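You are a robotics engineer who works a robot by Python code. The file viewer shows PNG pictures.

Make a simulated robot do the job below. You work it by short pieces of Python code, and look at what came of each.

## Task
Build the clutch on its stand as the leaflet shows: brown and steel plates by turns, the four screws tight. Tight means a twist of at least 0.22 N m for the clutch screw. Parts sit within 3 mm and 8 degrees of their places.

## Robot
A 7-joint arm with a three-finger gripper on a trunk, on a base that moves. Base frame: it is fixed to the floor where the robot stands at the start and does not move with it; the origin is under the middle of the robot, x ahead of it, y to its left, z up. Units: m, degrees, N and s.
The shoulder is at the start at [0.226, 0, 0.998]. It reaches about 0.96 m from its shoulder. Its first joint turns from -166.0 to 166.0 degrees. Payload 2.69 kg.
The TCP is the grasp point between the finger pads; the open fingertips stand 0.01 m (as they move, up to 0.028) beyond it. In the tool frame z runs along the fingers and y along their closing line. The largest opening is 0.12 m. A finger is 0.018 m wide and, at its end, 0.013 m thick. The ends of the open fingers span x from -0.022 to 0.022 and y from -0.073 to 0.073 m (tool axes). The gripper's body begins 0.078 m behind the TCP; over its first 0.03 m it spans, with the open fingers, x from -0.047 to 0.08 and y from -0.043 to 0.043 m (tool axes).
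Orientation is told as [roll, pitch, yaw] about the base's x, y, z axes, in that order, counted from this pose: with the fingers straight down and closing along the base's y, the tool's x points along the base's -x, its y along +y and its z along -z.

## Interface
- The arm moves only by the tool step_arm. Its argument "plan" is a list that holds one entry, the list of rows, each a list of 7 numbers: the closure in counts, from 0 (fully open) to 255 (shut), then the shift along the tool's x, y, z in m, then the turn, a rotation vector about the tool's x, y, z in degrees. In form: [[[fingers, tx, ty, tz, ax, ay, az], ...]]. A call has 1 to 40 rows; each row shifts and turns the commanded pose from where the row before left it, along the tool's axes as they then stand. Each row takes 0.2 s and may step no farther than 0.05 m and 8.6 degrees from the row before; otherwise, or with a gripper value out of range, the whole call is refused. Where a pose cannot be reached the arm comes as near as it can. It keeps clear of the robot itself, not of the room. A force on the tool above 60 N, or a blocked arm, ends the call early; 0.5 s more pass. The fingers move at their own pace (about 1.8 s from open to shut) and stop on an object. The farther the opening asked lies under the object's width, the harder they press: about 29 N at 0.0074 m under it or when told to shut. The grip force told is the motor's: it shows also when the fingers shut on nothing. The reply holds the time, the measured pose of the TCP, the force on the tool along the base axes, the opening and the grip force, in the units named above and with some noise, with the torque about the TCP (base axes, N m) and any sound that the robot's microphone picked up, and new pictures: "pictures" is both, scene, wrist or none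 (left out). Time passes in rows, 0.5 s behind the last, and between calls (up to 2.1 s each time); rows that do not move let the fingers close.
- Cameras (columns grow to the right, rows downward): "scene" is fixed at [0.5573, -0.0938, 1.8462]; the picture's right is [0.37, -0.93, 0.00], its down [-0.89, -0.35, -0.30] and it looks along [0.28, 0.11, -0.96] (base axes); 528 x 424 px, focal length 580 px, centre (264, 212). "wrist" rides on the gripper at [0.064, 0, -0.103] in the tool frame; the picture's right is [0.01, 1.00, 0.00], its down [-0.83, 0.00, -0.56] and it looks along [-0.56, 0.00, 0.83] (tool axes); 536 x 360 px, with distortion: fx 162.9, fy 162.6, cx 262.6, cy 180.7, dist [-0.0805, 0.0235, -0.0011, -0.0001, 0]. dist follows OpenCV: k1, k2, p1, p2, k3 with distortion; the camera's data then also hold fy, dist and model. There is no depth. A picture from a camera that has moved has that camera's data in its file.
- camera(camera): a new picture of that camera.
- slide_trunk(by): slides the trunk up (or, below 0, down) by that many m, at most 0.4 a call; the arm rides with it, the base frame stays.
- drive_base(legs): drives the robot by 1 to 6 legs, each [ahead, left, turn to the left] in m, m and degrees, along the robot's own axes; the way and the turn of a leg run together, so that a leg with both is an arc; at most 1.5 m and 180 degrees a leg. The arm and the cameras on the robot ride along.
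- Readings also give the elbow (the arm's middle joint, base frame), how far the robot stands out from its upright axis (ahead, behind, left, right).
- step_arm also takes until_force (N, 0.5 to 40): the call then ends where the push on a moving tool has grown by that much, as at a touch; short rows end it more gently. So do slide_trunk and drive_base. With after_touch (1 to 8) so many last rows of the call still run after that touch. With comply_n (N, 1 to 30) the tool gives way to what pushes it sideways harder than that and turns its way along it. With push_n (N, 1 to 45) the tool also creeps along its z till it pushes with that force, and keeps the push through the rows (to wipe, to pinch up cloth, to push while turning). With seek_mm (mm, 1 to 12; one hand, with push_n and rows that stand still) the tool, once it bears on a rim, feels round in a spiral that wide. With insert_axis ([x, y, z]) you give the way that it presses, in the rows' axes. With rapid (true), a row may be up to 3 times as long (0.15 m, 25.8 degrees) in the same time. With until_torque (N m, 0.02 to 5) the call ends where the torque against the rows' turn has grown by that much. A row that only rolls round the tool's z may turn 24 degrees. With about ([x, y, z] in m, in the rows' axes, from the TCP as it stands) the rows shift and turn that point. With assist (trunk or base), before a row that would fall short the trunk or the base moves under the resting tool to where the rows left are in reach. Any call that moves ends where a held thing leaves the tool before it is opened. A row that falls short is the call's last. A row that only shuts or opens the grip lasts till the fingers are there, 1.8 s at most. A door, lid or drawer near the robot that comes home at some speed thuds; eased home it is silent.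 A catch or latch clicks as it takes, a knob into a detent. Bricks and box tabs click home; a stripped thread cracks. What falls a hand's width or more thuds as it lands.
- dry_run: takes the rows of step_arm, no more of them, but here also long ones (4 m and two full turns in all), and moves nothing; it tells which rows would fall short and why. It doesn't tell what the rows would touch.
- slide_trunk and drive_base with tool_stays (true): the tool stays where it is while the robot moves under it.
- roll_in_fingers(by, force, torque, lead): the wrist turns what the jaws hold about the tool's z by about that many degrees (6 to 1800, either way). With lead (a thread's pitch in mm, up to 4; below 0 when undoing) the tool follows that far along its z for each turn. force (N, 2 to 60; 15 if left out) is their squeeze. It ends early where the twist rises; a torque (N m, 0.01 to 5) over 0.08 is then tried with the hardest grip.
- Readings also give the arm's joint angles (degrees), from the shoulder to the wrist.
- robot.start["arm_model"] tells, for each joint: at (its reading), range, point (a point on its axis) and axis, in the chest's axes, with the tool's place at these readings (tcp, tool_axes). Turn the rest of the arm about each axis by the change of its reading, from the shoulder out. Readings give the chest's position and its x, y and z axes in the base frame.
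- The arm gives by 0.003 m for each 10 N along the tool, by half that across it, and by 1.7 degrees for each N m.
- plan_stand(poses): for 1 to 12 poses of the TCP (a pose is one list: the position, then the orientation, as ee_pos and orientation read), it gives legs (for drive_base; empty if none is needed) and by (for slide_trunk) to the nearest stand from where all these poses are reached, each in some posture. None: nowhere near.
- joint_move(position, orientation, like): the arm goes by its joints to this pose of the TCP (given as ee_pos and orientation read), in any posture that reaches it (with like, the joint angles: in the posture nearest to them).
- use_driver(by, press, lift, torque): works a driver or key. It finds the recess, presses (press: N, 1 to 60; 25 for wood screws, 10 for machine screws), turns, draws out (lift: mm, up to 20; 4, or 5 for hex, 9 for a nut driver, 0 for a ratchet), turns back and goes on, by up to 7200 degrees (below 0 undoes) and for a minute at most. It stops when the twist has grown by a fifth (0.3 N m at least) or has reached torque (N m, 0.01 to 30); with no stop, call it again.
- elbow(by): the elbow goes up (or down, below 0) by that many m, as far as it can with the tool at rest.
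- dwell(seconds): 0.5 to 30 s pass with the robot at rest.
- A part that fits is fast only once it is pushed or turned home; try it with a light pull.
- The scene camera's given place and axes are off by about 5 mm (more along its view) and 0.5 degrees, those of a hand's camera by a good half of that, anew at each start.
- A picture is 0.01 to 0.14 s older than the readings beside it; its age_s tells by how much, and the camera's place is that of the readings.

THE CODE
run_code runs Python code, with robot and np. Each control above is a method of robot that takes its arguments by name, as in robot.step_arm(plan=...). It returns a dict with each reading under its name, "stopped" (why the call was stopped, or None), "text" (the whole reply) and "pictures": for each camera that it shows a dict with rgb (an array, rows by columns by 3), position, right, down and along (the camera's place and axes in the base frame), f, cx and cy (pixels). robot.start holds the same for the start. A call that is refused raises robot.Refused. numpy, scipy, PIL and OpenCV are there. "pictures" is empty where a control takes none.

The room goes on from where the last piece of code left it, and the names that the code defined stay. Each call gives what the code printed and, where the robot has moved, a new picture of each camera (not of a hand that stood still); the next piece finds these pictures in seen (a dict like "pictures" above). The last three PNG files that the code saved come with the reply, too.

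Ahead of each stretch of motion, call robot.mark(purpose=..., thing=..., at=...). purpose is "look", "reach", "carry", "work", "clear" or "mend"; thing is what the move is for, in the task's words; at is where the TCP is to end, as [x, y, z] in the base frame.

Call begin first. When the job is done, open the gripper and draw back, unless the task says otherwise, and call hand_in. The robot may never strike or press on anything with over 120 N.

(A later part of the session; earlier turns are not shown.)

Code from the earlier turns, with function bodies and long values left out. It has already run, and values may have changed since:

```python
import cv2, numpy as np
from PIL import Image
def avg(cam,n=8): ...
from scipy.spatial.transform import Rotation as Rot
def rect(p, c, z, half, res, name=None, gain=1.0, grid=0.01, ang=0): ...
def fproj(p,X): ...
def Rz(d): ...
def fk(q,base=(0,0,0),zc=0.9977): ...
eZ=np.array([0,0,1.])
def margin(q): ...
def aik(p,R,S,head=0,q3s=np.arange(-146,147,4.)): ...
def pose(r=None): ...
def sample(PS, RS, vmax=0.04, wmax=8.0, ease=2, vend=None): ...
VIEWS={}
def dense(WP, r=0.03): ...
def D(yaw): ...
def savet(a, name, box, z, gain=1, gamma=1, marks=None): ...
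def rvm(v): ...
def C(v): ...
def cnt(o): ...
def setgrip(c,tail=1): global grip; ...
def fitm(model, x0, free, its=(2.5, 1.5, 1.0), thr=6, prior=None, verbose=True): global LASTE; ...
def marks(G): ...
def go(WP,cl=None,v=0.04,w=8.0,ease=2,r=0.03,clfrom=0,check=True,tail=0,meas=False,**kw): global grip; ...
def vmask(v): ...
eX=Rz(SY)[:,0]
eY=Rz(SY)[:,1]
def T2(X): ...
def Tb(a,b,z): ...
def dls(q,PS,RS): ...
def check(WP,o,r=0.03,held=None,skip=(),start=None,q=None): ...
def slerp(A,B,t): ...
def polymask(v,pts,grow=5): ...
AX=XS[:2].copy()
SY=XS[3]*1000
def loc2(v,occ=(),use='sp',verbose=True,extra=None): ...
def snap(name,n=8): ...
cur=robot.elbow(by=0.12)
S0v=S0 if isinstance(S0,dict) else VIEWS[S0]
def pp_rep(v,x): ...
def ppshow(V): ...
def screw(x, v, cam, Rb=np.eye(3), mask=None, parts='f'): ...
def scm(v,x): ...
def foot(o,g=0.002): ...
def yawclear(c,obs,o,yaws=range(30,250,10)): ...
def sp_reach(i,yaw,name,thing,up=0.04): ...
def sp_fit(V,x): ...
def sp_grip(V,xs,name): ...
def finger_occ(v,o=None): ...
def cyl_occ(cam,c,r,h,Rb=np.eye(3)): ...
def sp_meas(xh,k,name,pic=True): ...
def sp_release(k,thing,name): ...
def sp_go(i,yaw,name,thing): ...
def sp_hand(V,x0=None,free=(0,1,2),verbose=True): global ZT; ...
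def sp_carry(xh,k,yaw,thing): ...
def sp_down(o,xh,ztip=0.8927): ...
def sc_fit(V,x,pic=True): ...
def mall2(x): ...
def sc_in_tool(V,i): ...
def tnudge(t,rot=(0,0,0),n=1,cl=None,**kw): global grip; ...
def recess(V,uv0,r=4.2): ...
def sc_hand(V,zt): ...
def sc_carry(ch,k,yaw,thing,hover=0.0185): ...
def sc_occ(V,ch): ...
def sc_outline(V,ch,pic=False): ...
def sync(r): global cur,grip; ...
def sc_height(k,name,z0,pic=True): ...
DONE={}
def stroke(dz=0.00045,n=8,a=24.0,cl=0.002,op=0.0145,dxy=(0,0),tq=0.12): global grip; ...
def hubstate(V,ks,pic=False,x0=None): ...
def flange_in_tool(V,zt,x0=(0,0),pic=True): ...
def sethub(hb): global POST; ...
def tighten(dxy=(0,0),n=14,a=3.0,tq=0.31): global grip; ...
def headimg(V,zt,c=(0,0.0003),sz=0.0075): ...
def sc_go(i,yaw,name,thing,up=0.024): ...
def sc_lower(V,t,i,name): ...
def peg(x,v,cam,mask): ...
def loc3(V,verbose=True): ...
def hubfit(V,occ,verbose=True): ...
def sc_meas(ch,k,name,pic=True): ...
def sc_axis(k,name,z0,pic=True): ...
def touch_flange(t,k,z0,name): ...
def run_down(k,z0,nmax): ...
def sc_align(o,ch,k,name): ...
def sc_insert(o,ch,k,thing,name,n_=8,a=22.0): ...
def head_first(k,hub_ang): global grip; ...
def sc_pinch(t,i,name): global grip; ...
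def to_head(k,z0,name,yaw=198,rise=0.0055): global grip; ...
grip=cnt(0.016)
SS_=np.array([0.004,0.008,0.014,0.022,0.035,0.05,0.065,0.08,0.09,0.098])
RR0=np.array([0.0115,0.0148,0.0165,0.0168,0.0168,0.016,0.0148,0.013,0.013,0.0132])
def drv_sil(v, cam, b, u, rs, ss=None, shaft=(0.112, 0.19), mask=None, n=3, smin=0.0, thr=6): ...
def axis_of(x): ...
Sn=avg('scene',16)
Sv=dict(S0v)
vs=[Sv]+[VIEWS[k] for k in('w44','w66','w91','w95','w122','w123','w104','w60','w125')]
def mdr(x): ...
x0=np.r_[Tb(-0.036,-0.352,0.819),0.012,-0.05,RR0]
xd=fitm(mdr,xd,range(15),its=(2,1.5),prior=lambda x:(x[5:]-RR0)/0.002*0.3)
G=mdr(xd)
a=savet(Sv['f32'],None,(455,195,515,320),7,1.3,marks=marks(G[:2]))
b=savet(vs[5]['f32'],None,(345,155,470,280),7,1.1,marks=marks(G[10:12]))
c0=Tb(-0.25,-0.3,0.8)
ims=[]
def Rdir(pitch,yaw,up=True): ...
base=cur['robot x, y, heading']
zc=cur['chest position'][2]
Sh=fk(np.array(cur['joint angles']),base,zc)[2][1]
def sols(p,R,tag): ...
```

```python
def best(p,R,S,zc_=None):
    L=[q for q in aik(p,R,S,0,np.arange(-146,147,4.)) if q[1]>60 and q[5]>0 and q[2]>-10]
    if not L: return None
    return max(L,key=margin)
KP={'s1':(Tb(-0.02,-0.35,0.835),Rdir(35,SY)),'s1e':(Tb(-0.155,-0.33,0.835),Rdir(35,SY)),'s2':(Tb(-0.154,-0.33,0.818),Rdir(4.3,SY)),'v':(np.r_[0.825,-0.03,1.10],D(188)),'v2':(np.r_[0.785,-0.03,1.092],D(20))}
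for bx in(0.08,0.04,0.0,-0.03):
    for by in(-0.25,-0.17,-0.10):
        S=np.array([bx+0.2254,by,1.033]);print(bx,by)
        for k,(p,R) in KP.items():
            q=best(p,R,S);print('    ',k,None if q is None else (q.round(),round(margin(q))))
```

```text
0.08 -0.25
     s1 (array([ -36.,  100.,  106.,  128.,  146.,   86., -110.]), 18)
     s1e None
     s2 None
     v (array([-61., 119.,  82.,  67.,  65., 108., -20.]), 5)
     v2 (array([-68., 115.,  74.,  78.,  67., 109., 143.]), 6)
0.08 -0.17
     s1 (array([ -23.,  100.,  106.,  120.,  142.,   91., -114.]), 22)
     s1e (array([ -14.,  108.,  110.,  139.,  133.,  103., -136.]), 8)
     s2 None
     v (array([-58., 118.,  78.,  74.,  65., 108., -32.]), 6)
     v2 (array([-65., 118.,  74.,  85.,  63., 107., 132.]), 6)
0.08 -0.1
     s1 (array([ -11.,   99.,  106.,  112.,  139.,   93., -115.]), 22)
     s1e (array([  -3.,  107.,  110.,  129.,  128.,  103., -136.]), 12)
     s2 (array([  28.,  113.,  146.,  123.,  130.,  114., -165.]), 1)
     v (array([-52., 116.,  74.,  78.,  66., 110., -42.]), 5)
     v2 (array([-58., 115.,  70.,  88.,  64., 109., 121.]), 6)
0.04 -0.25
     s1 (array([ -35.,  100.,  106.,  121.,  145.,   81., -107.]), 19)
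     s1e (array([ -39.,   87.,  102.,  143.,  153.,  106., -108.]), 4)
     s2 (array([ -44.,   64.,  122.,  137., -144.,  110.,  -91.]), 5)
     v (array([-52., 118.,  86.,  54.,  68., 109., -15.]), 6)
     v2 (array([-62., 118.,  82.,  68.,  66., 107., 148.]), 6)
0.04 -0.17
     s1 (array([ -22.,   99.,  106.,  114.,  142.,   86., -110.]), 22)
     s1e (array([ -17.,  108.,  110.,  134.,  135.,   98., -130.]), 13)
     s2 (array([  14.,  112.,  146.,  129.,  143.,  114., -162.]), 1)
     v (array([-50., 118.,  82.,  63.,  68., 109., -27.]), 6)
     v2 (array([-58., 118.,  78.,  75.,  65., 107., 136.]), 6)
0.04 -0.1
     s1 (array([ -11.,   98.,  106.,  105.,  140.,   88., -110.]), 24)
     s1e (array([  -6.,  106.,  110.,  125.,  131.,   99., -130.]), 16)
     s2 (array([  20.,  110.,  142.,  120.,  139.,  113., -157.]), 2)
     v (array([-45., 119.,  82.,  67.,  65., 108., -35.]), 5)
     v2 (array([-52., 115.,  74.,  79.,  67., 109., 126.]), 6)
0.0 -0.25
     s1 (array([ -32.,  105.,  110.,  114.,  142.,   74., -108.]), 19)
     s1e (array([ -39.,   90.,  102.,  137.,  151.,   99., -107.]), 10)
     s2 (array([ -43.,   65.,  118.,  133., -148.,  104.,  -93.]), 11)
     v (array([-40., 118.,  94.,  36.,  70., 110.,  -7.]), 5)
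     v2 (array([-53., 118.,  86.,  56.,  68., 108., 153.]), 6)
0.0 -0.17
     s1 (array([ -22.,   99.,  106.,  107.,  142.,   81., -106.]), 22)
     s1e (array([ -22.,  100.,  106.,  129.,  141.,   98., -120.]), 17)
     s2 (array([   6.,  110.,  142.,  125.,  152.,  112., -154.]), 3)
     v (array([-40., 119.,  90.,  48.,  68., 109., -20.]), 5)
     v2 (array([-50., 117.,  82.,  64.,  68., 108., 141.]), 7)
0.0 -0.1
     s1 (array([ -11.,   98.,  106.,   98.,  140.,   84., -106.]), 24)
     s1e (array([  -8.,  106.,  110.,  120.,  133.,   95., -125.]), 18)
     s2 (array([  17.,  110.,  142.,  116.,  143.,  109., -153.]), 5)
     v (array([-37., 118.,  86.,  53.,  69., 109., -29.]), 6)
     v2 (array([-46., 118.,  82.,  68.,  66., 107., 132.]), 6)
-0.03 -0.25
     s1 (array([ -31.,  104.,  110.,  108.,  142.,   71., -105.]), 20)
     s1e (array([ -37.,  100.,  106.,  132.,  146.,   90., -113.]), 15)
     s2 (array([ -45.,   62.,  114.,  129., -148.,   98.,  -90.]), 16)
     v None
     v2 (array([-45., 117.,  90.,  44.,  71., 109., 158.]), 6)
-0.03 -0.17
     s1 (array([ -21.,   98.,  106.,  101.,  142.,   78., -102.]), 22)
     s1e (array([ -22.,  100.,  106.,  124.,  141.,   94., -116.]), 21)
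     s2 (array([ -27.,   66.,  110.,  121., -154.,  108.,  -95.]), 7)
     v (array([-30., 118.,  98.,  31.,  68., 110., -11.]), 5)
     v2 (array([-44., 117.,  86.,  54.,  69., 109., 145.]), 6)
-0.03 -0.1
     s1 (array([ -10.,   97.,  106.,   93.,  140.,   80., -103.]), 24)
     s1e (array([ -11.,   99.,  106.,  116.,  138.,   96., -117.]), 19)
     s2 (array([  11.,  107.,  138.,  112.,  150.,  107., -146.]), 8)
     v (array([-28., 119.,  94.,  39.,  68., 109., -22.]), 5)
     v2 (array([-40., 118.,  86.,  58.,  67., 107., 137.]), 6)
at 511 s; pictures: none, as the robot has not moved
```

```python
res=[]
def edge_butt(Y,yaw,over=0.045,z=0.8193):
    u=Rz(SY+yaw)[:,0];return Tb(-0.125,Y,z)-u*over
for bx in(0.10,0.06,0.02):
  for by in(-0.21,-0.17,-0.12):
    S=np.array([bx+0.2254,by,1.033]);qv=best(np.r_[0.825,-0.03,1.10],D(188),S)
    if qv is None: continue
    for Y in(-0.33,-0.27,-0.21,-0.16):
      for yaw in(0,-12,-24):
        b=edge_butt(Y,yaw);R2=Rdir(4.3,SY+yaw);R1=Rdir(40,SY+yaw)
        qs=[best(b+R2[:,2]*0.015,R2,S),best(b-R2[:,2]*0.01,R2,S),best(b+R2[:,2]*0.06-R1[:,2]*0.022,R1,S)]
        if any(q is None for q in qs): continue
        res.append((min(map(margin,qs)),bx,by,Y,yaw,[q.round().astype(int).tolist() for q in qs]))
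res.sort(key=lambda r:-r[0])
for r in res[:8]: print(r)
print()
for r in [r for r in res if r[2]==-0.17 and r[1]>=0.06][:14]: print(r)
```

```text
(np.float64(10.81066464144817), 0.02, -0.12, -0.33, -24, [[-38, 66, 118, 133, -148, 86, -92], [-35, 71, 122, 136, -149, 92, -97], [-29, 96, 102, 129, 144, 77, -96]])
(np.float64(8.84269786725406), 0.02, -0.12, -0.27, -12, [[-34, 73, 122, 135, -152, 104, -100], [-41, 62, 122, 138, -142, 101, -89], [-35, 87, 98, 133, 148, 92, -96]])
(np.float64(7.97494353444381), 0.02, -0.17, -0.33, -12, [[-38, 63, 118, 133, -146, 98, -91], [-33, 71, 122, 136, -150, 107, -98], [-33, 87, 98, 131, 147, 91, -96]])
(np.float64(7.01542471668381), 0.02, -0.21, -0.33, -12, [[-45, 67, 122, 137, -146, 95, -93], [-40, 74, 126, 140, -149, 104, -100], [-41, 86, 98, 135, 148, 89, -93]])
(np.float64(6.748057569200853), 0.06, -0.12, -0.33, -24, [[-36, 66, 122, 137, -145, 93, -92], [-31, 73, 126, 140, -147, 101, -99], [-30, 86, 98, 135, 148, 88, -92]])
(np.float64(6.6376043763403345), 0.02, -0.17, -0.33, -24, [[-49, 67, 122, 137, -145, 80, -92], [-47, 73, 126, 140, -145, 86, -97], [-40, 87, 98, 133, 148, 79, -85]])
(np.float64(4.976331007729868), 0.02, -0.12, -0.27, -24, [[-44, 77, 126, 139, -147, 86, -102], [-41, 82, 130, 142, -147, 92, -106], [-43, 76, 94, 136, 151, 85, -76]])
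(np.float64(4.541702496455969), 0.02, -0.17, -0.27, -12, [[-45, 75, 126, 139, -148, 99, -101], [-39, 80, 130, 142, -150, 106, -107], [-46, 74, 94, 137, 154, 94, -82]])

(np.float64(2.3181231971664147), 0.06, -0.17, -0.33, -24, [[-37, 82, 130, 141, -149, 96, -107], [-32, 85, 134, 145, -149, 103, -111], [-42, 72, 94, 140, 154, 91, -76]])
(np.float64(0.5424949052852526), 0.06, -0.17, -0.27, -12, [[-45, 72, 130, 144, -143, 104, -98], [-37, 78, 134, 146, -146, 114, -105], [-47, 67, 94, 144, 158, 101, -79]])
at 511 s; pictures: none, as the robot has not moved
```

```python
def best(p,R,S):
    L=[q for q in aik(p,R,S,0,np.arange(-10,147,3.)) if q[1]>60 and q[5]>0 and q[4]>0]
    return max(L,key=margin) if L else None
res=[]
for bx in(0.07,0.035,0.0,-0.03):
  for by in(-0.12,-0.06,0.0):
    S=np.array([bx+0.2254,by,1.033]);qv=best(np.r_[0.825,-0.045,1.10],D(188),S)
    if qv is None: continue
    for Y in(-0.34,-0.30):
      for yaw in(0,-12,-24):
        b=edge_butt(Y,yaw);R2=Rdir(4.3,SY+yaw);R1=Rdir(40,SY+yaw)
        qs=[best(b+R2[:,2]*0.015,R2,S),best(b-R2[:,2]*0.01,R2,S),best(b+R2[:,2]*0.06-R1[:,2]*0.022,R1,S),best(Tb(-0.025,-0.35,0.833),Rdir(10,SY),S)]
        if any(q is None for q in qs): continue
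        res.append((round(min(map(margin,qs))),bx,by,Y,yaw,[q.round().astype(int).tolist() for q in qs+[qv]]))
res.sort(key=lambda r:-r[0])
for r in res[:26]: print(r)
```

```text
(9, 0.0, 0.0, -0.34, -12, [[20, 106, 137, 108, 154, 103, -142], [21, 106, 137, 110, 152, 106, -144], [-1, 98, 104, 104, 135, 86, -107], [16, 102, 131, 84, 148, 89, -129], [-26, 118, 86, 54, 68, 109, -41]])
(9, -0.03, 0.0, -0.34, 0, [[25, 103, 137, 94, 143, 104, -140], [27, 104, 137, 97, 141, 106, -142], [5, 99, 107, 93, 129, 89, -112], [16, 101, 131, 79, 149, 85, -126], [-18, 118, 92, 40, 69, 110, -33]])
(8, -0.03, 0.0, -0.34, -12, [[18, 105, 137, 104, 156, 99, -140], [19, 106, 137, 107, 154, 102, -142], [-2, 97, 104, 100, 135, 83, -103], [16, 101, 131, 79, 149, 85, -126], [-18, 118, 92, 40, 69, 110, -33]])
(7, 0.035, 0.0, -0.34, -12, [[22, 106, 137, 111, 151, 107, -145], [27, 109, 140, 114, 145, 108, -150], [0, 98, 104, 109, 135, 90, -111], [17, 104, 131, 90, 146, 94, -131], [-33, 117, 80, 66, 68, 109, -47]])
(7, 0.0, -0.06, -0.34, -12, [[14, 109, 140, 117, 156, 104, -147], [16, 109, 140, 120, 154, 108, -149], [-11, 99, 104, 114, 137, 85, -107], [8, 105, 131, 94, 151, 90, -132], [-32, 118, 86, 55, 68, 109, -35]])
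(7, 0.0, 0.0, -0.34, 0, [[26, 104, 137, 98, 141, 107, -143], [31, 107, 140, 100, 135, 107, -147], [5, 100, 107, 98, 128, 92, -116], [16, 102, 131, 84, 148, 89, -129], [-26, 118, 86, 54, 68, 109, -41]])
(7, 0.0, 0.0, -0.3, -12, [[15, 106, 137, 114, 157, 106, -144], [19, 109, 140, 117, 152, 107, -149], [-7, 99, 104, 111, 136, 86, -108], [16, 102, 131, 84, 148, 89, -129], [-26, 118, 86, 54, 68, 109, -41]])
(7, -0.03, -0.06, -0.34, 0, [[17, 105, 137, 105, 147, 106, -143], [21, 108, 140, 107, 141, 107, -148], [-5, 98, 104, 103, 133, 91, -111], [9, 105, 134, 89, 150, 85, -132], [-24, 118, 92, 41, 69, 110, -28]])
(7, -0.03, 0.0, -0.3, 0, [[20, 105, 137, 102, 145, 106, -143], [24, 107, 140, 104, 140, 107, -147], [-1, 101, 107, 101, 130, 89, -114], [16, 101, 131, 79, 149, 85, -126], [-18, 118, 92, 40, 69, 110, -33]])
(7, -0.03, 0.0, -0.3, -12, [[15, 108, 140, 111, 156, 100, -145], [17, 109, 140, 114, 154, 103, -147], [-8, 98, 104, 107, 137, 83, -105], [16, 101, 131, 79, 149, 85, -126], [-18, 118, 92, 40, 69, 110, -33]])
(6, -0.03, -0.12, -0.34, 0, [[11, 108, 140, 113, 149, 107, -148], [14, 109, 140, 116, 146, 109, -151], [-15, 99, 104, 112, 135, 90, -111], [1, 107, 134, 98, 154, 85, -134], [-28, 119, 95, 39, 67, 109, -21]])
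(6, -0.03, -0.06, -0.3, 0, [[15, 108, 140, 111, 147, 107, -148], [17, 109, 140, 114, 144, 109, -150], [-11, 98, 104, 110, 134, 91, -112], [9, 105, 134, 89, 150, 85, -132], [-24, 118, 92, 41, 69, 110, -28]])
(5, 0.0, -0.06, -0.34, 0, [[21, 108, 140, 108, 141, 108, -149], [24, 108, 140, 110, 138, 110, -151], [-4, 102, 107, 108, 130, 91, -117], [8, 105, 131, 94, 151, 90, -132], [-32, 118, 86, 55, 68, 109, -35]])
(5, 0.0, 0.0, -0.3, 0, [[24, 107, 140, 105, 139, 108, -148], [27, 108, 140, 107, 137, 110, -150], [-1, 101, 107, 105, 129, 92, -118], [16, 102, 131, 84, 148, 89, -129], [-26, 118, 86, 54, 68, 109, -41]])
(5, -0.03, -0.06, -0.34, -12, [[12, 108, 140, 113, 159, 100, -145], [14, 109, 140, 116, 157, 104, -147], [-11, 98, 104, 109, 137, 82, -104], [9, 105, 134, 89, 150, 85, -132], [-24, 118, 92, 41, 69, 110, -28]])
(4, 0.07, 0.0, -0.34, 0, [[37, 109, 143, 104, 128, 110, -153], [39, 109, 143, 105, 125, 111, -155], [9, 105, 110, 107, 122, 95, -126], [18, 105, 131, 95, 144, 98, -134], [-39, 118, 77, 76, 65, 108, -52]])
(4, 0.07, 0.0, -0.34, -12, [[28, 108, 140, 114, 144, 109, -150], [33, 111, 143, 116, 138, 110, -155], [1, 99, 104, 113, 134, 94, -115], [18, 105, 131, 95, 144, 98, -134], [-39, 118, 77, 76, 65, 108, -52]])
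(4, 0.07, 0.0, -0.34, -24, [[23, 111, 143, 122, 158, 105, -151], [22, 109, 140, 125, 159, 110, -149], [-5, 99, 104, 119, 138, 84, -107], [18, 105, 131, 95, 144, 98, -134], [-39, 118, 77, 76, 65, 108, -52]])
(4, 0.035, -0.06, -0.34, 0, [[27, 110, 143, 112, 135, 109, -154], [30, 111, 143, 113, 131, 111, -157], [-3, 103, 107, 112, 128, 95, -122], [9, 106, 131, 100, 149, 95, -134], [-39, 118, 80, 67, 67, 109, -42]])
(4, 0.035, -0.06, -0.34, -12, [[17, 109, 140, 120, 153, 109, -150], [22, 111, 143, 123, 148, 110, -155], [-10, 99, 104, 118, 136, 89, -111], [9, 106, 131, 100, 149, 95, -134], [-39, 118, 80, 67, 67, 109, -42]])
(4, 0.035, 0.0, -0.34, 0, [[31, 107, 140, 101, 135, 109, -148], [34, 107, 140, 103, 132, 111, -150], [6, 101, 107, 102, 127, 95, -120], [17, 104, 131, 90, 146, 94, -131], [-33, 117, 80, 66, 68, 109, -47]])
(4, 0.035, 0.0, -0.3, 0, [[30, 110, 143, 109, 133, 109, -154], [32, 110, 143, 110, 130, 111, -156], [1, 102, 107, 110, 128, 96, -122], [17, 104, 131, 90, 146, 94, -131], [-33, 117, 80, 66, 68, 109, -47]])
(4, 0.035, 0.0, -0.3, -12, [[20, 109, 140, 118, 151, 109, -150], [26, 111, 143, 120, 145, 110, -155], [-6, 99, 104, 116, 136, 90, -112], [17, 104, 131, 90, 146, 94, -131], [-33, 117, 80, 66, 68, 109, -47]])
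(4, 0.0, -0.12, -0.34, 0, [[13, 109, 140, 117, 146, 110, -151], [19, 111, 143, 119, 140, 111, -156], [-14, 99, 104, 116, 134, 93, -115], [2, 109, 134, 103, 153, 90, -136], [-37, 118, 86, 53, 69, 109, -29]])
(4, 0.0, -0.06, -0.3, 0, [[17, 109, 140, 115, 144, 110, -151], [22, 111, 143, 117, 138, 111, -156], [-10, 103, 107, 114, 131, 91, -118], [8, 105, 131, 94, 151, 90, -132], [-32, 118, 86, 55, 68, 109, -35]])
(4, 0.0, -0.06, -0.3, -12, [[12, 111, 143, 123, 158, 106, -151], [11, 109, 140, 126, 159, 111, -149], [-17, 99, 104, 120, 138, 85, -108], [8, 105, 131, 94, 151, 90, -132], [-32, 118, 86, 55, 68, 109, -35]])
at 511 s; pictures: none, as the robot has not moved
```

```python
DONE[3]=0.8977
robot.mark(purpose='clear',thing='fourth screw',at=[float(pose()[0][0]),float(pose()[0][1]),1.0])
setgrip(cnt(0.014),1)
p,R=pose()
go([(p+[0,0,0.02],R),(p+[0,-0.003,0.075],D(40))],cnt(0.05),clfrom=0.4,meas=True,r=0.01)
V=snap('w127',16);hb,G=hubfit(V,finger_occ(V));savet(V['f32'],'a.png',(190,60,330,190),8,1.0,marks=marks(G))
robot.mark(purpose='reach',thing='screwdriver',at=[float(v_) for v_ in Tb(-0.005,-0.35,0.838)])
r=robot.drive_base(legs=[[-0.256,0.155,0]]);sync(r);print(r['robot x, y, heading'],r['chest position'])
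```

```text
t 511.2 p [0.8249, -0.0463, 0.9256] o [-0.6, -1.2, 6.4] F [0.0, 1.0, 0.8] T [0.01, 0.01, 0.02] open 0.0142 gf 0.0 
  q [-81.5, 88.7, 68.0, 127.4, 77.9, 106.9, 126.3] elbow [0.5646, 0.1839, 1.0399] {'mean force': [0.21, -0.48, 0.3]}
t 513.1 p [0.8257, -0.0485, 1.0008] o [-0.1, -0.1, 39.9] F [0.5, 0.5, 0.3] T [-0.01, -0.01, 0.0] open 0.0495 gf 0.1 
  q [-85.0, 108.1, 66.7, 121.2, 62.4, 99.1, 97.9] elbow [0.5402, 0.1648, 1.1647] {}
  err mm [0.8 0.8 0.2] cmd-meas [-0.6 -0.7 -0.1]
hub off [0.37 0.49] ang 53.04 [6, 5, 13, 4, 8, 6, 14, 5]
t 515.4 p [0.5705, 0.1071, 0.9999] o [-0.1, -0.1, 39.9] F [-0.3, -0.1, -0.6] T [-0.03, 0.0, -0.01] open 0.0495 gf 0.1 
  q [-84.9, 108.1, 66.7, 121.2, 62.4, 99.2, 98.0] elbow [0.2871, 0.323, 1.163] {}
   None
[-0.0019, -0.008, 0.1] [0.1257, -0.013, 1.0368]
at 515 s; pictures: scene, wrist, a.png
```

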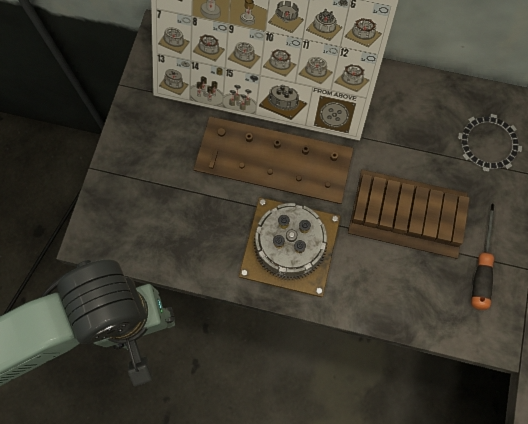

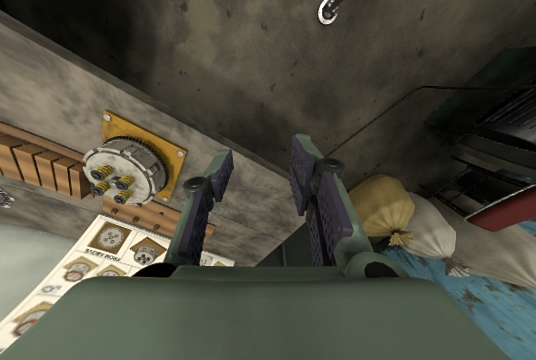

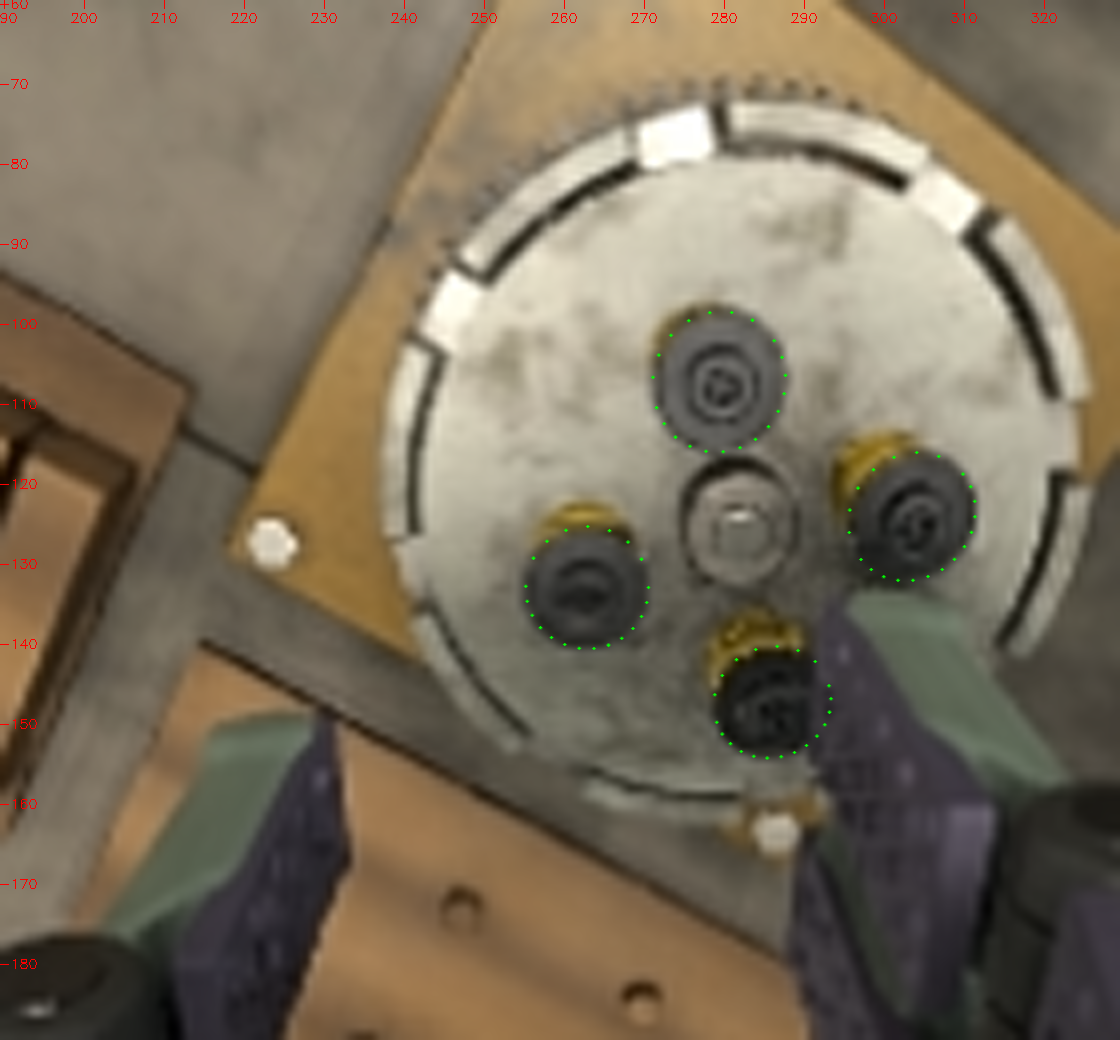

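```python
V=snap('w128',12);G=loc2(V,finger_occ(V),'s')
DB=xd[:3].copy();DB[2]=0.8200;DY=SY-0.6;DU=Rdir(4.0,DY)[:,2]
DB=Tb(-0.0364,-0.3495,0.820)
def s1_pose(b,yaw,pitch=45,s=0.05,h=0.0185):
    R=Rdir(pitch,yaw);tip=b+Rz(yaw)[:,0]*s;tip[2]=0.801+h;return tip-R[:,2]*0.0283,R
def s2_pose(b,yaw,pitch=4.0,s=0.014):
    R=Rdir(pitch,yaw);return b+R[:,2]*s,R
EY=SY-6;EB=edge_butt(-0.333,-6,0.047,0.820)
p1,R1=s1_pose(DB,DY);pe,Re=s1_pose(EB,EY);p2,R2=s2_pose(EB,EY)
p,R=pose()
WPr=[(np.array([0.68,-0.12,1.0]),D(125)@rvm(np.radians([0,0,0]))),(p1-R1[:,2]*0.10+[0,0.02,0.02],slerp(D(185),R1,0.8)),(p1-R1[:,2]*0.045,R1)]
def longrows(start,WP):
    rows=[];p,R=start
    for q_,Q in WP:
        rows.append([float(grip)]+(R.T@(q_-p)).tolist()+np.degrees(Rot.from_matrix(R.T@Q).as_rotvec()).tolist());p,R=q_,Q
    return rows
pv=np.r_[AX,1.105]
seq=WPr+[(p1,R1),(pe,Re),(p2-R2[:,2]*0.012+[0,0,0.004],R2),(p2,R2),(p2+[0,0,0.06],R2),(np.array([0.72,-0.25,1.08]),Rdir(45,SY)),(pv,D(188))]
d=robot.dry_run(plan=[longrows(pose(),seq)]);print(d['text'])
Q=dls(np.array(cur['joint angles']),*sample(*dense([pose()]+seq,0.001),0.012,4,0));print(Q[::12].round())
```

```text
loc d mm [-0.74  2.01  1.27] deg [-0.05 -0.01  0.05] n 70
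every row is in reach
[[ -83.  110.   68.  121.   62.   98.   92.]
 [ -62.  124.   80.  112.   55.   86.   36.]
 [ -39.  124.   88.  102.   60.   80.  -17.]
 [ -18.  124.  100.   99.   82.   70.  -68.]
 [   6.  116.  119.   85.  104.   70. -103.]
 [   7.  115.  122.   94.  112.   70. -113.]
 [  20.  113.  135.  109.  137.   95. -143.]
 [  17.  122.  133.  115.  135.   97. -142.]
 [ -17.  124.   91.  116.  113.   90. -109.]
 [ -34.  119.   74.  100.   87.   93.  -78.]
 [ -33.  114.   76.   65.   74.  111.  -46.]]
at 515 s; pictures: scene, wrist
```

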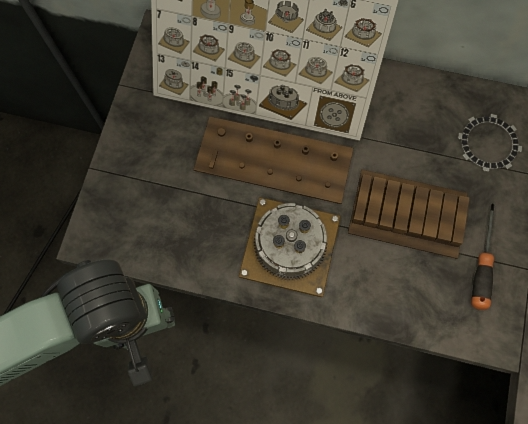

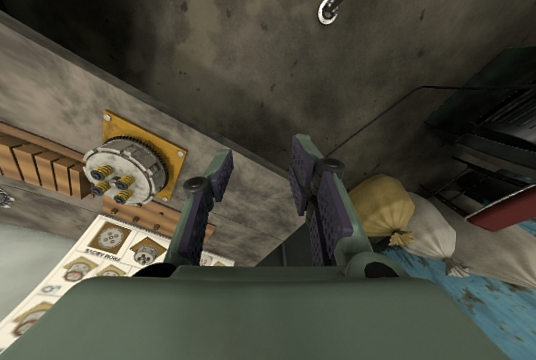

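```python
check(WPr,0.055,skip=('pp','driver'),r=0.08)
go(WPr,cnt(0.054),v=0.045,w=8.3,r=0.08,meas=True)
V=snap('w129',12)
RS_=xd[5:].copy()
def drv_fit(V,b,u,free=(0,1,2,3,4),extra=True,its=(4,2.5,1.5)):
    mk=vmask(V)&polymask(V,finger_occ(V),3);x0=np.r_[b,(u@eY)/(u@eX),u[2]/(u@eX)]
    mod=lambda x:drv_sil(V,C(V),x[:3],axis_of(x),RS_,mask=mk)
    x=fitm(mod,x0,free,its=its,prior=lambda x:(x-x0)/[0.003,0.003,0.002,0.03,0.01]*0.3);print('butt',T2(x[:3]).round(4),'head/tilt',np.degrees(x[3:5]).round(2));return x,mod(x)
x,G=drv_fit(V,DB,DU)
savet(V['f32'],'a.png',(180,20,345,260),4.5,1.2,marks=marks(G))
```

```text
{}
q end [   8.  115.  121.   83.  108.   70. -105.] min margin 0 elbow z min 1.131
t 520.2 p [0.8149, -0.3808, 0.8712] o [-0.1, 44.9, -172.3] F [-0.2, 0.1, -0.7] T [0.0, 0.03, 0.03] open 0.0539 gf 0.2 
  q [1.9, 103.6, 104.9, 85.0, 120.3, 81.3, -100.1] elbow [0.5738, -0.0573, 1.1103] {}
  err mm [-3.2  0.8 -0.1] cmd-meas [ 2.3 -0.6  0.1]
fit [ 0.8197 -0.3792  0.8159 -0.0154 -0.0687] n [35, 40] med 0.25 sd [0.4032 0.155  1.0006 1.5176 9.8535]
butt [[-0.0363 -0.3474  0.8159]] head/tilt [-0.88 -3.94]
at 520 s; pictures: scene, wrist, a.png
```

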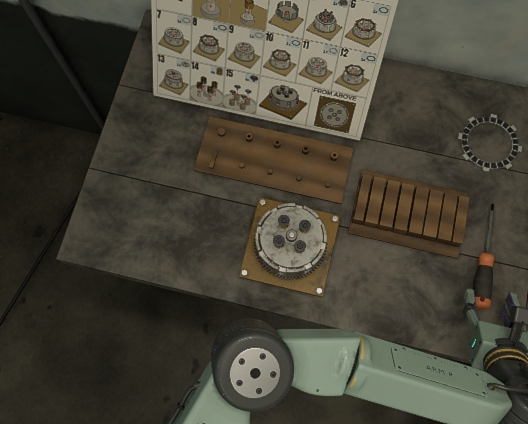

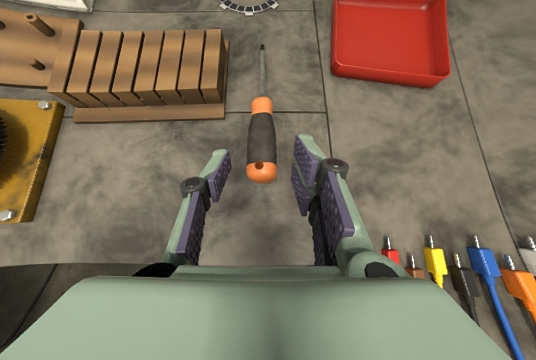

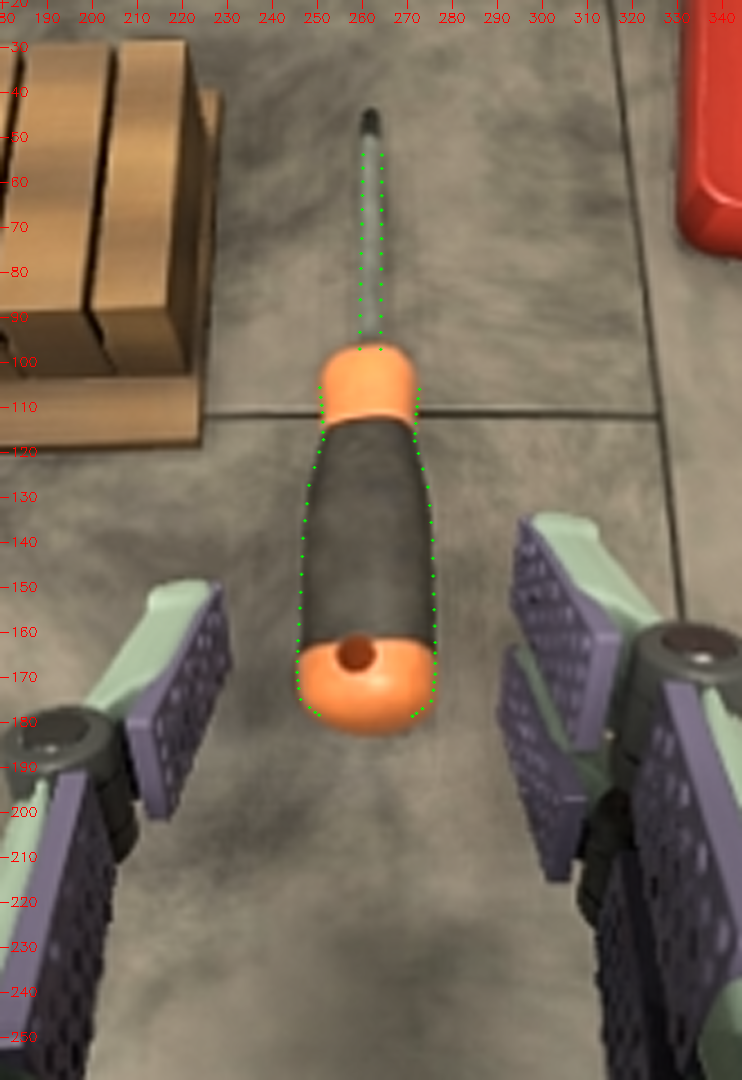

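```python
import inspect
print(pose()[0], grip)
print('p1',p1,'pe',pe,'p2',p2)
print('DB',DB,'DY',DY,'EB',EB,'EY',EY,'x',x)
```

```text
[ 0.8149 -0.3808  0.8712] 141.0
p1 [ 0.8497 -0.3773  0.8395] pe [ 0.7129 -0.3787  0.8395] p2 [ 0.6969 -0.3794  0.819 ]
DB [ 0.82   -0.3814  0.82  ] DY 7.768943786693976 EB [ 0.6829 -0.3799  0.82  ] EY 2.3689437866939755 x [ 0.8197 -0.3792  0.8159 -0.0154 -0.0687]
at 520 s; pictures: none, as the robot has not moved
```

```python
V=snap('w130')
from PIL import Image
print(type(V), V.keys() if hasattr(V,'keys') else None)
s=robot.camera(camera='scene')
Image.fromarray(s['pictures']['scene']['rgb']).resize((1056,848),Image.LANCZOS).save('scene_now.png')
```

```text
<class 'dict'> dict_keys(['position', 'right', 'down', 'along', 'f', 'cx', 'cy', 'fy', 'dist', 'model', 'age_s', 'rgb', 'f32', 'r', 'ee', 'ee0', 'read'])
at 520 s; pictures: scene_now.png
```

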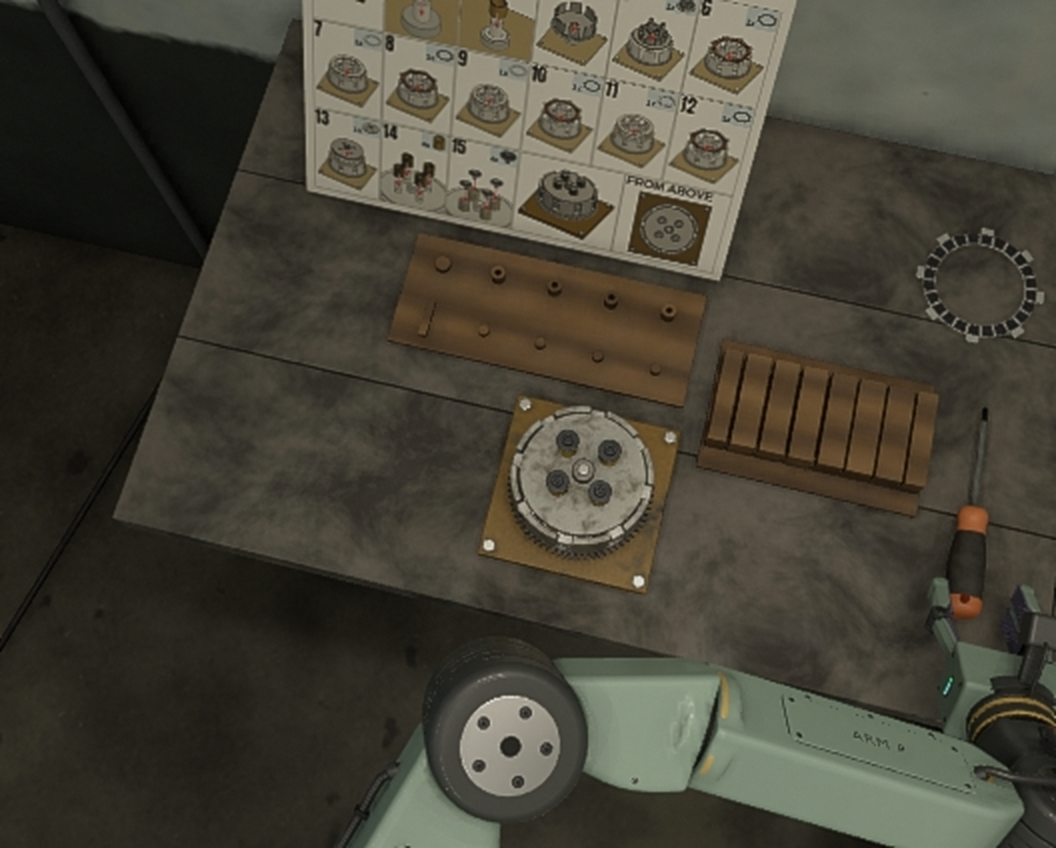

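```python
x2,G=drv_fit(V,x[:3],axis_of(x))
print(x2)
mk=[fproj(C(V),g['P']) for g in G]
savet(V['f32'],'w.png',(140,20,400,300),4,gain=1.5,gamma=0.8,marks=mk)
print(V['ee'][0], (R1.T@(p1-pose()[0])).round(4))
```

```text
fit [ 0.8199 -0.3792  0.8155 -0.0158 -0.0671] n [37, 41] med 0.26 sd [0.3757 0.1547 0.9202 1.5263 9.7153]
butt [[-0.0361 -0.3473  0.8155]] head/tilt [-0.9  -3.84]
[ 0.8199 -0.3792  0.8155 -0.0158 -0.0671]
[ 0.8149 -0.3808  0.8712] [0.0023 0.0012 0.0471]
at 520 s; pictures: w.png
```

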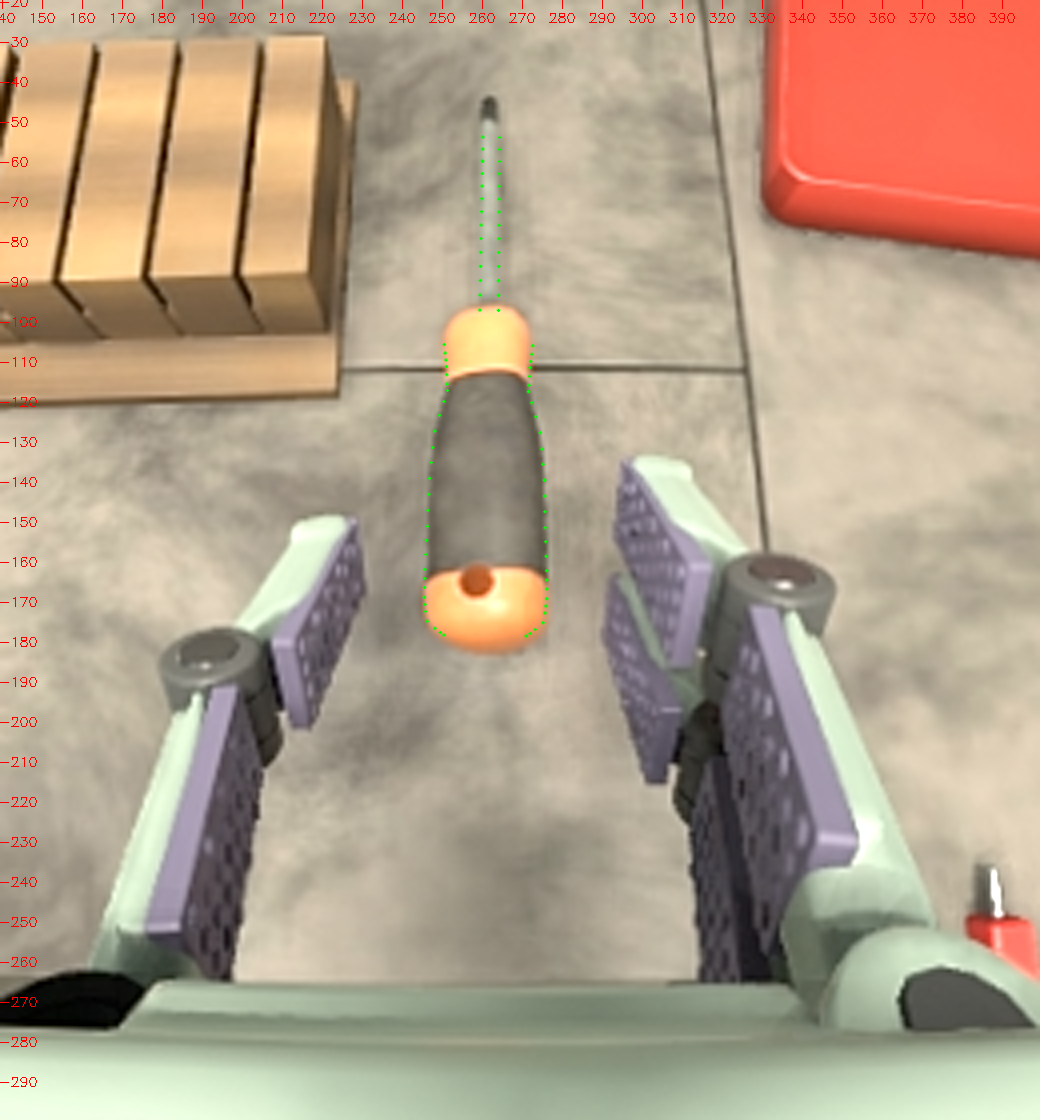

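```python
robot.mark(purpose='reach',thing='screwdriver',at=p1.tolist())
tnudge((0,0,0.0445),n=6,until_force=5)
V=snap('w131')
x2,G=drv_fit(V,x[:3],axis_of(x))
mk=[fproj(C(V),g['P']) for g in G]
savet(V['f32'],'w.png',(140,20,400,300),4,gain=1.3,gamma=0.8,marks=mk)
```

```text
t 522.3 p [0.8487, -0.376, 0.8397] o [-0.1, 44.8, -172.4] F [0.3, -0.5, 1.0] T [-0.02, 0.01, -0.02] open 0.0539 gf 0.1 
  q [2.7, 100.2, 107.1, 79.1, 122.6, 77.0, -97.6] elbow [0.5813, -0.0622, 1.0896] {}
fit [ 0.8191 -0.3806  0.8162 -0.0111 -0.066 ] n [38, 41] med 0.25 sd [ 0.2553  0.0959  0.6332  1.1304 10.0115]
butt [[-0.0371 -0.3486  0.8162]] head/tilt [-0.64 -3.78]
at 522 s; pictures: scene, wrist, w.png
```

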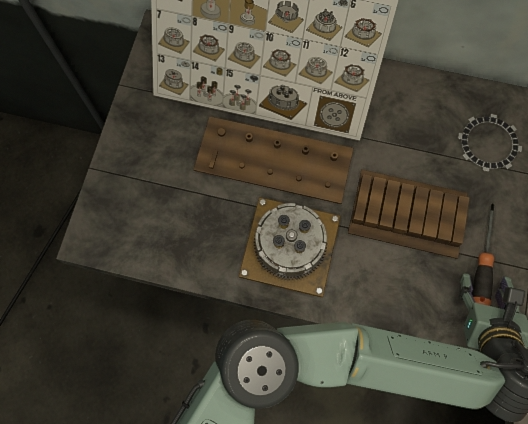

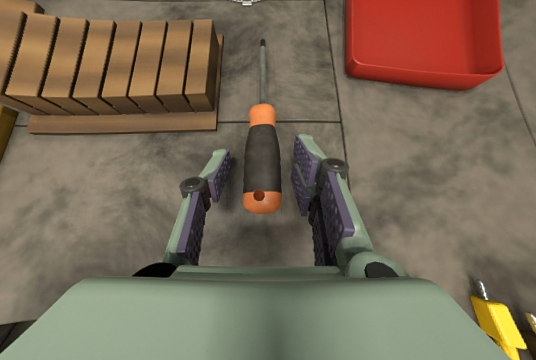

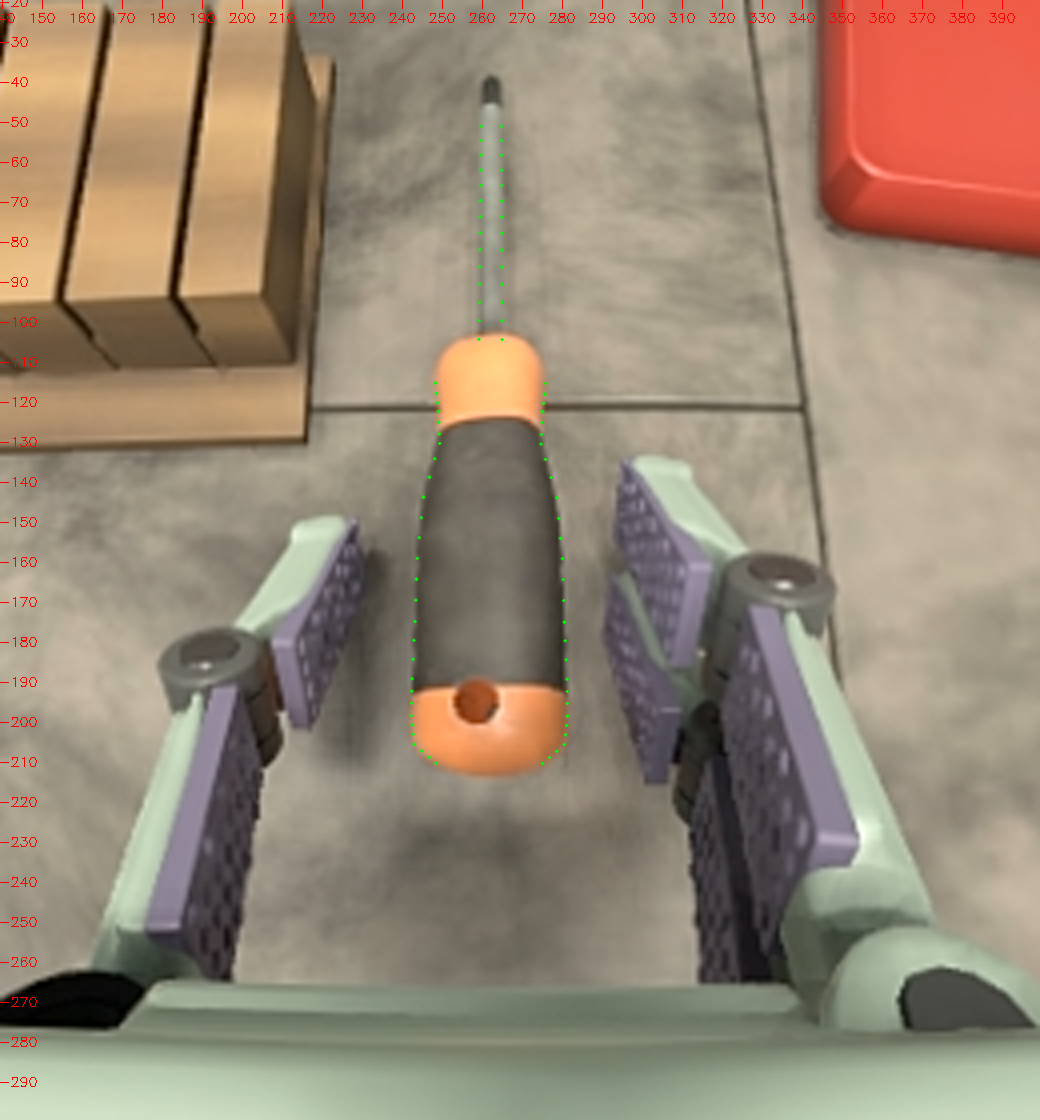

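```python
setgrip(cnt(0.027),tail=2)
V=snap('w132')
x2,G=drv_fit(V,x2[:3],axis_of(x2))
mk=[fproj(C(V),g['P']) for g in G]
savet(V['f32'],'w.png',(140,20,400,300),4,gain=1.3,gamma=0.8,marks=None)
```

```text
t 524.1 p [0.8502, -0.3773, 0.8395] o [-0.1, 44.8, -172.4] F [0.7, 0.1, 0.9] T [0.02, 0.03, 0.06] open 0.0336 gf 22.4 
  q [2.8, 100.1, 107.1, 78.7, 122.5, 76.9, -97.3] elbow [0.5811, -0.0638, 1.0876] {'mean force': [-0.13, -0.3, 0.13]}
fit [ 0.8199 -0.3804  0.8174 -0.022  -0.0679] n [27, 23] med 0.25 sd [0.1944 0.1311 0.8312 1.4621 9.7965]
butt [[-0.0364 -0.3486  0.8174]] head/tilt [-1.26 -3.89]
at 524 s; pictures: scene, wrist, w.png
```

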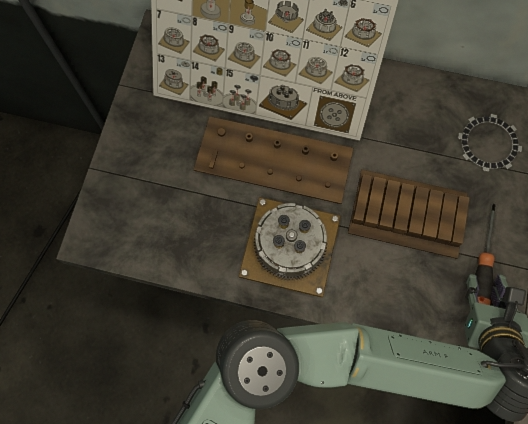

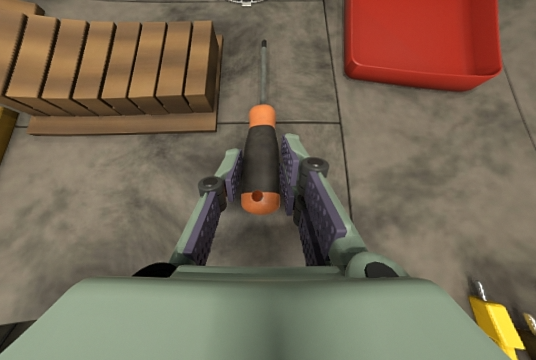

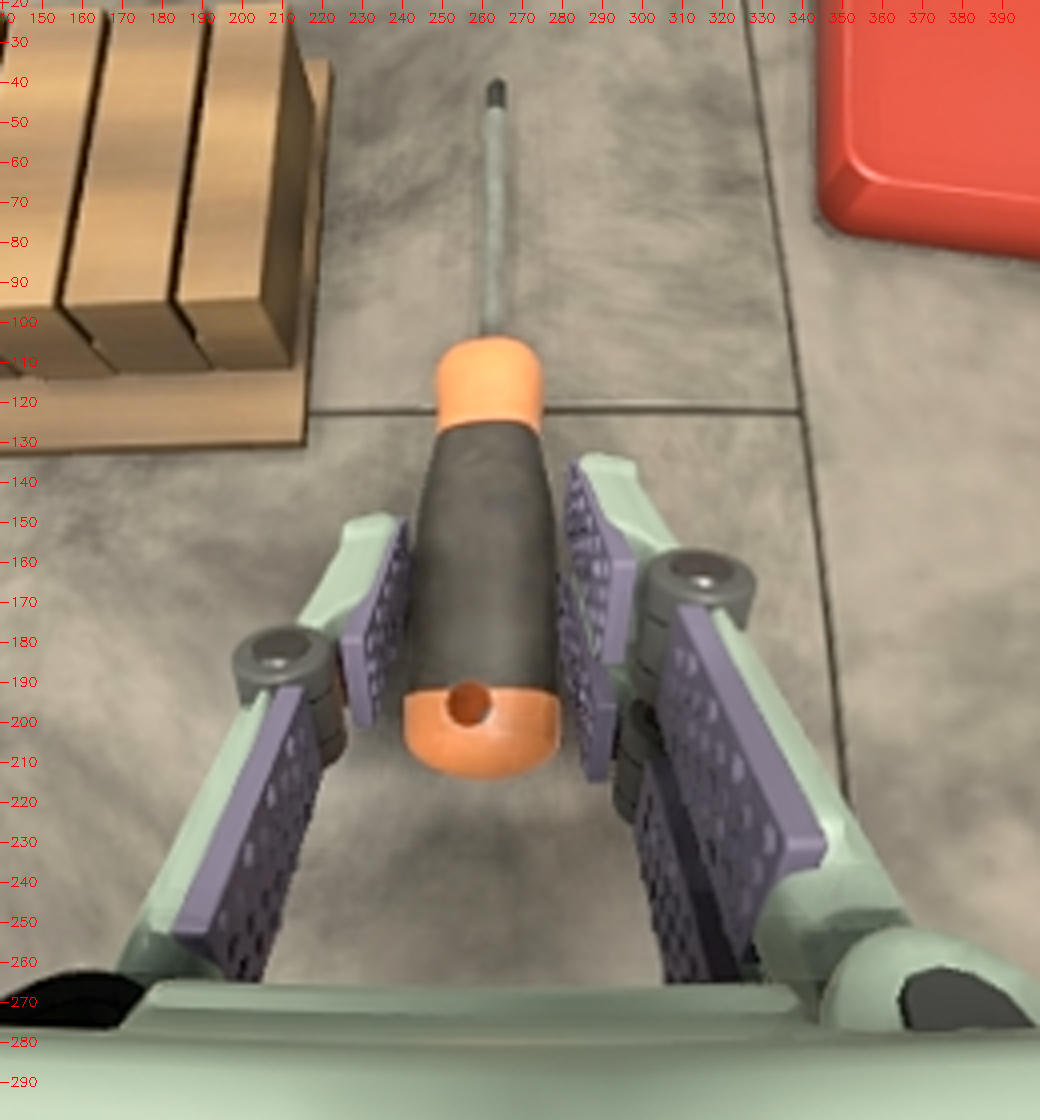

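```python
p,R=pose()
print(T2(p).round(4),T2(pe).round(4))
up=np.array([0,0,0.005])
mid=p*0.5+pe*0.5+up; 
WP=[(p+up-0.004*eX,R),(mid-0.004*eY,slerp(R,Re,0.5)),(pe+up,Re)]
try:
    q=check(WP,0.034,r=0.004,skip=('pp','driver'))
except Exception as e: print('chk',e)
robot.mark(purpose='carry',thing='screwdriver (to the bench edge, to grip it from behind)',at=pe.tolist())
go(WP,v=0.022,w=4,ease=2,r=0.004)
V=snap('w133')
savet(V['f32'],'w.png',(140,20,400,300),4,gain=1.3,gamma=0.8,marks=None)
```

```text
[[-0.0059 -0.3499  0.8395]] [[-0.1419 -0.3312  0.8395]]
{('hand', 'bench'): (8, 0.17)}
q end [  -0.  104.  105.  104.  123.   86. -111.] min margin 20 elbow z min 1.053
t 526.3 p [0.7151, -0.3779, 0.8436] o [0.1, 45.0, -177.3] F [-0.5, 0.1, -1.0] T [-0.01, 0.04, 0.03] open 0.0336 gf 22.4 
  q [-1.1, 103.6, 104.5, 105.0, 123.7, 86.7, -111.4] elbow [0.5788, -0.0377, 1.1087] {}
  err mm [ 2.2  0.8 -0.9] cmd-meas [-1.5 -0.6  0.6]
at 526 s; pictures: scene, wrist, w.png
```

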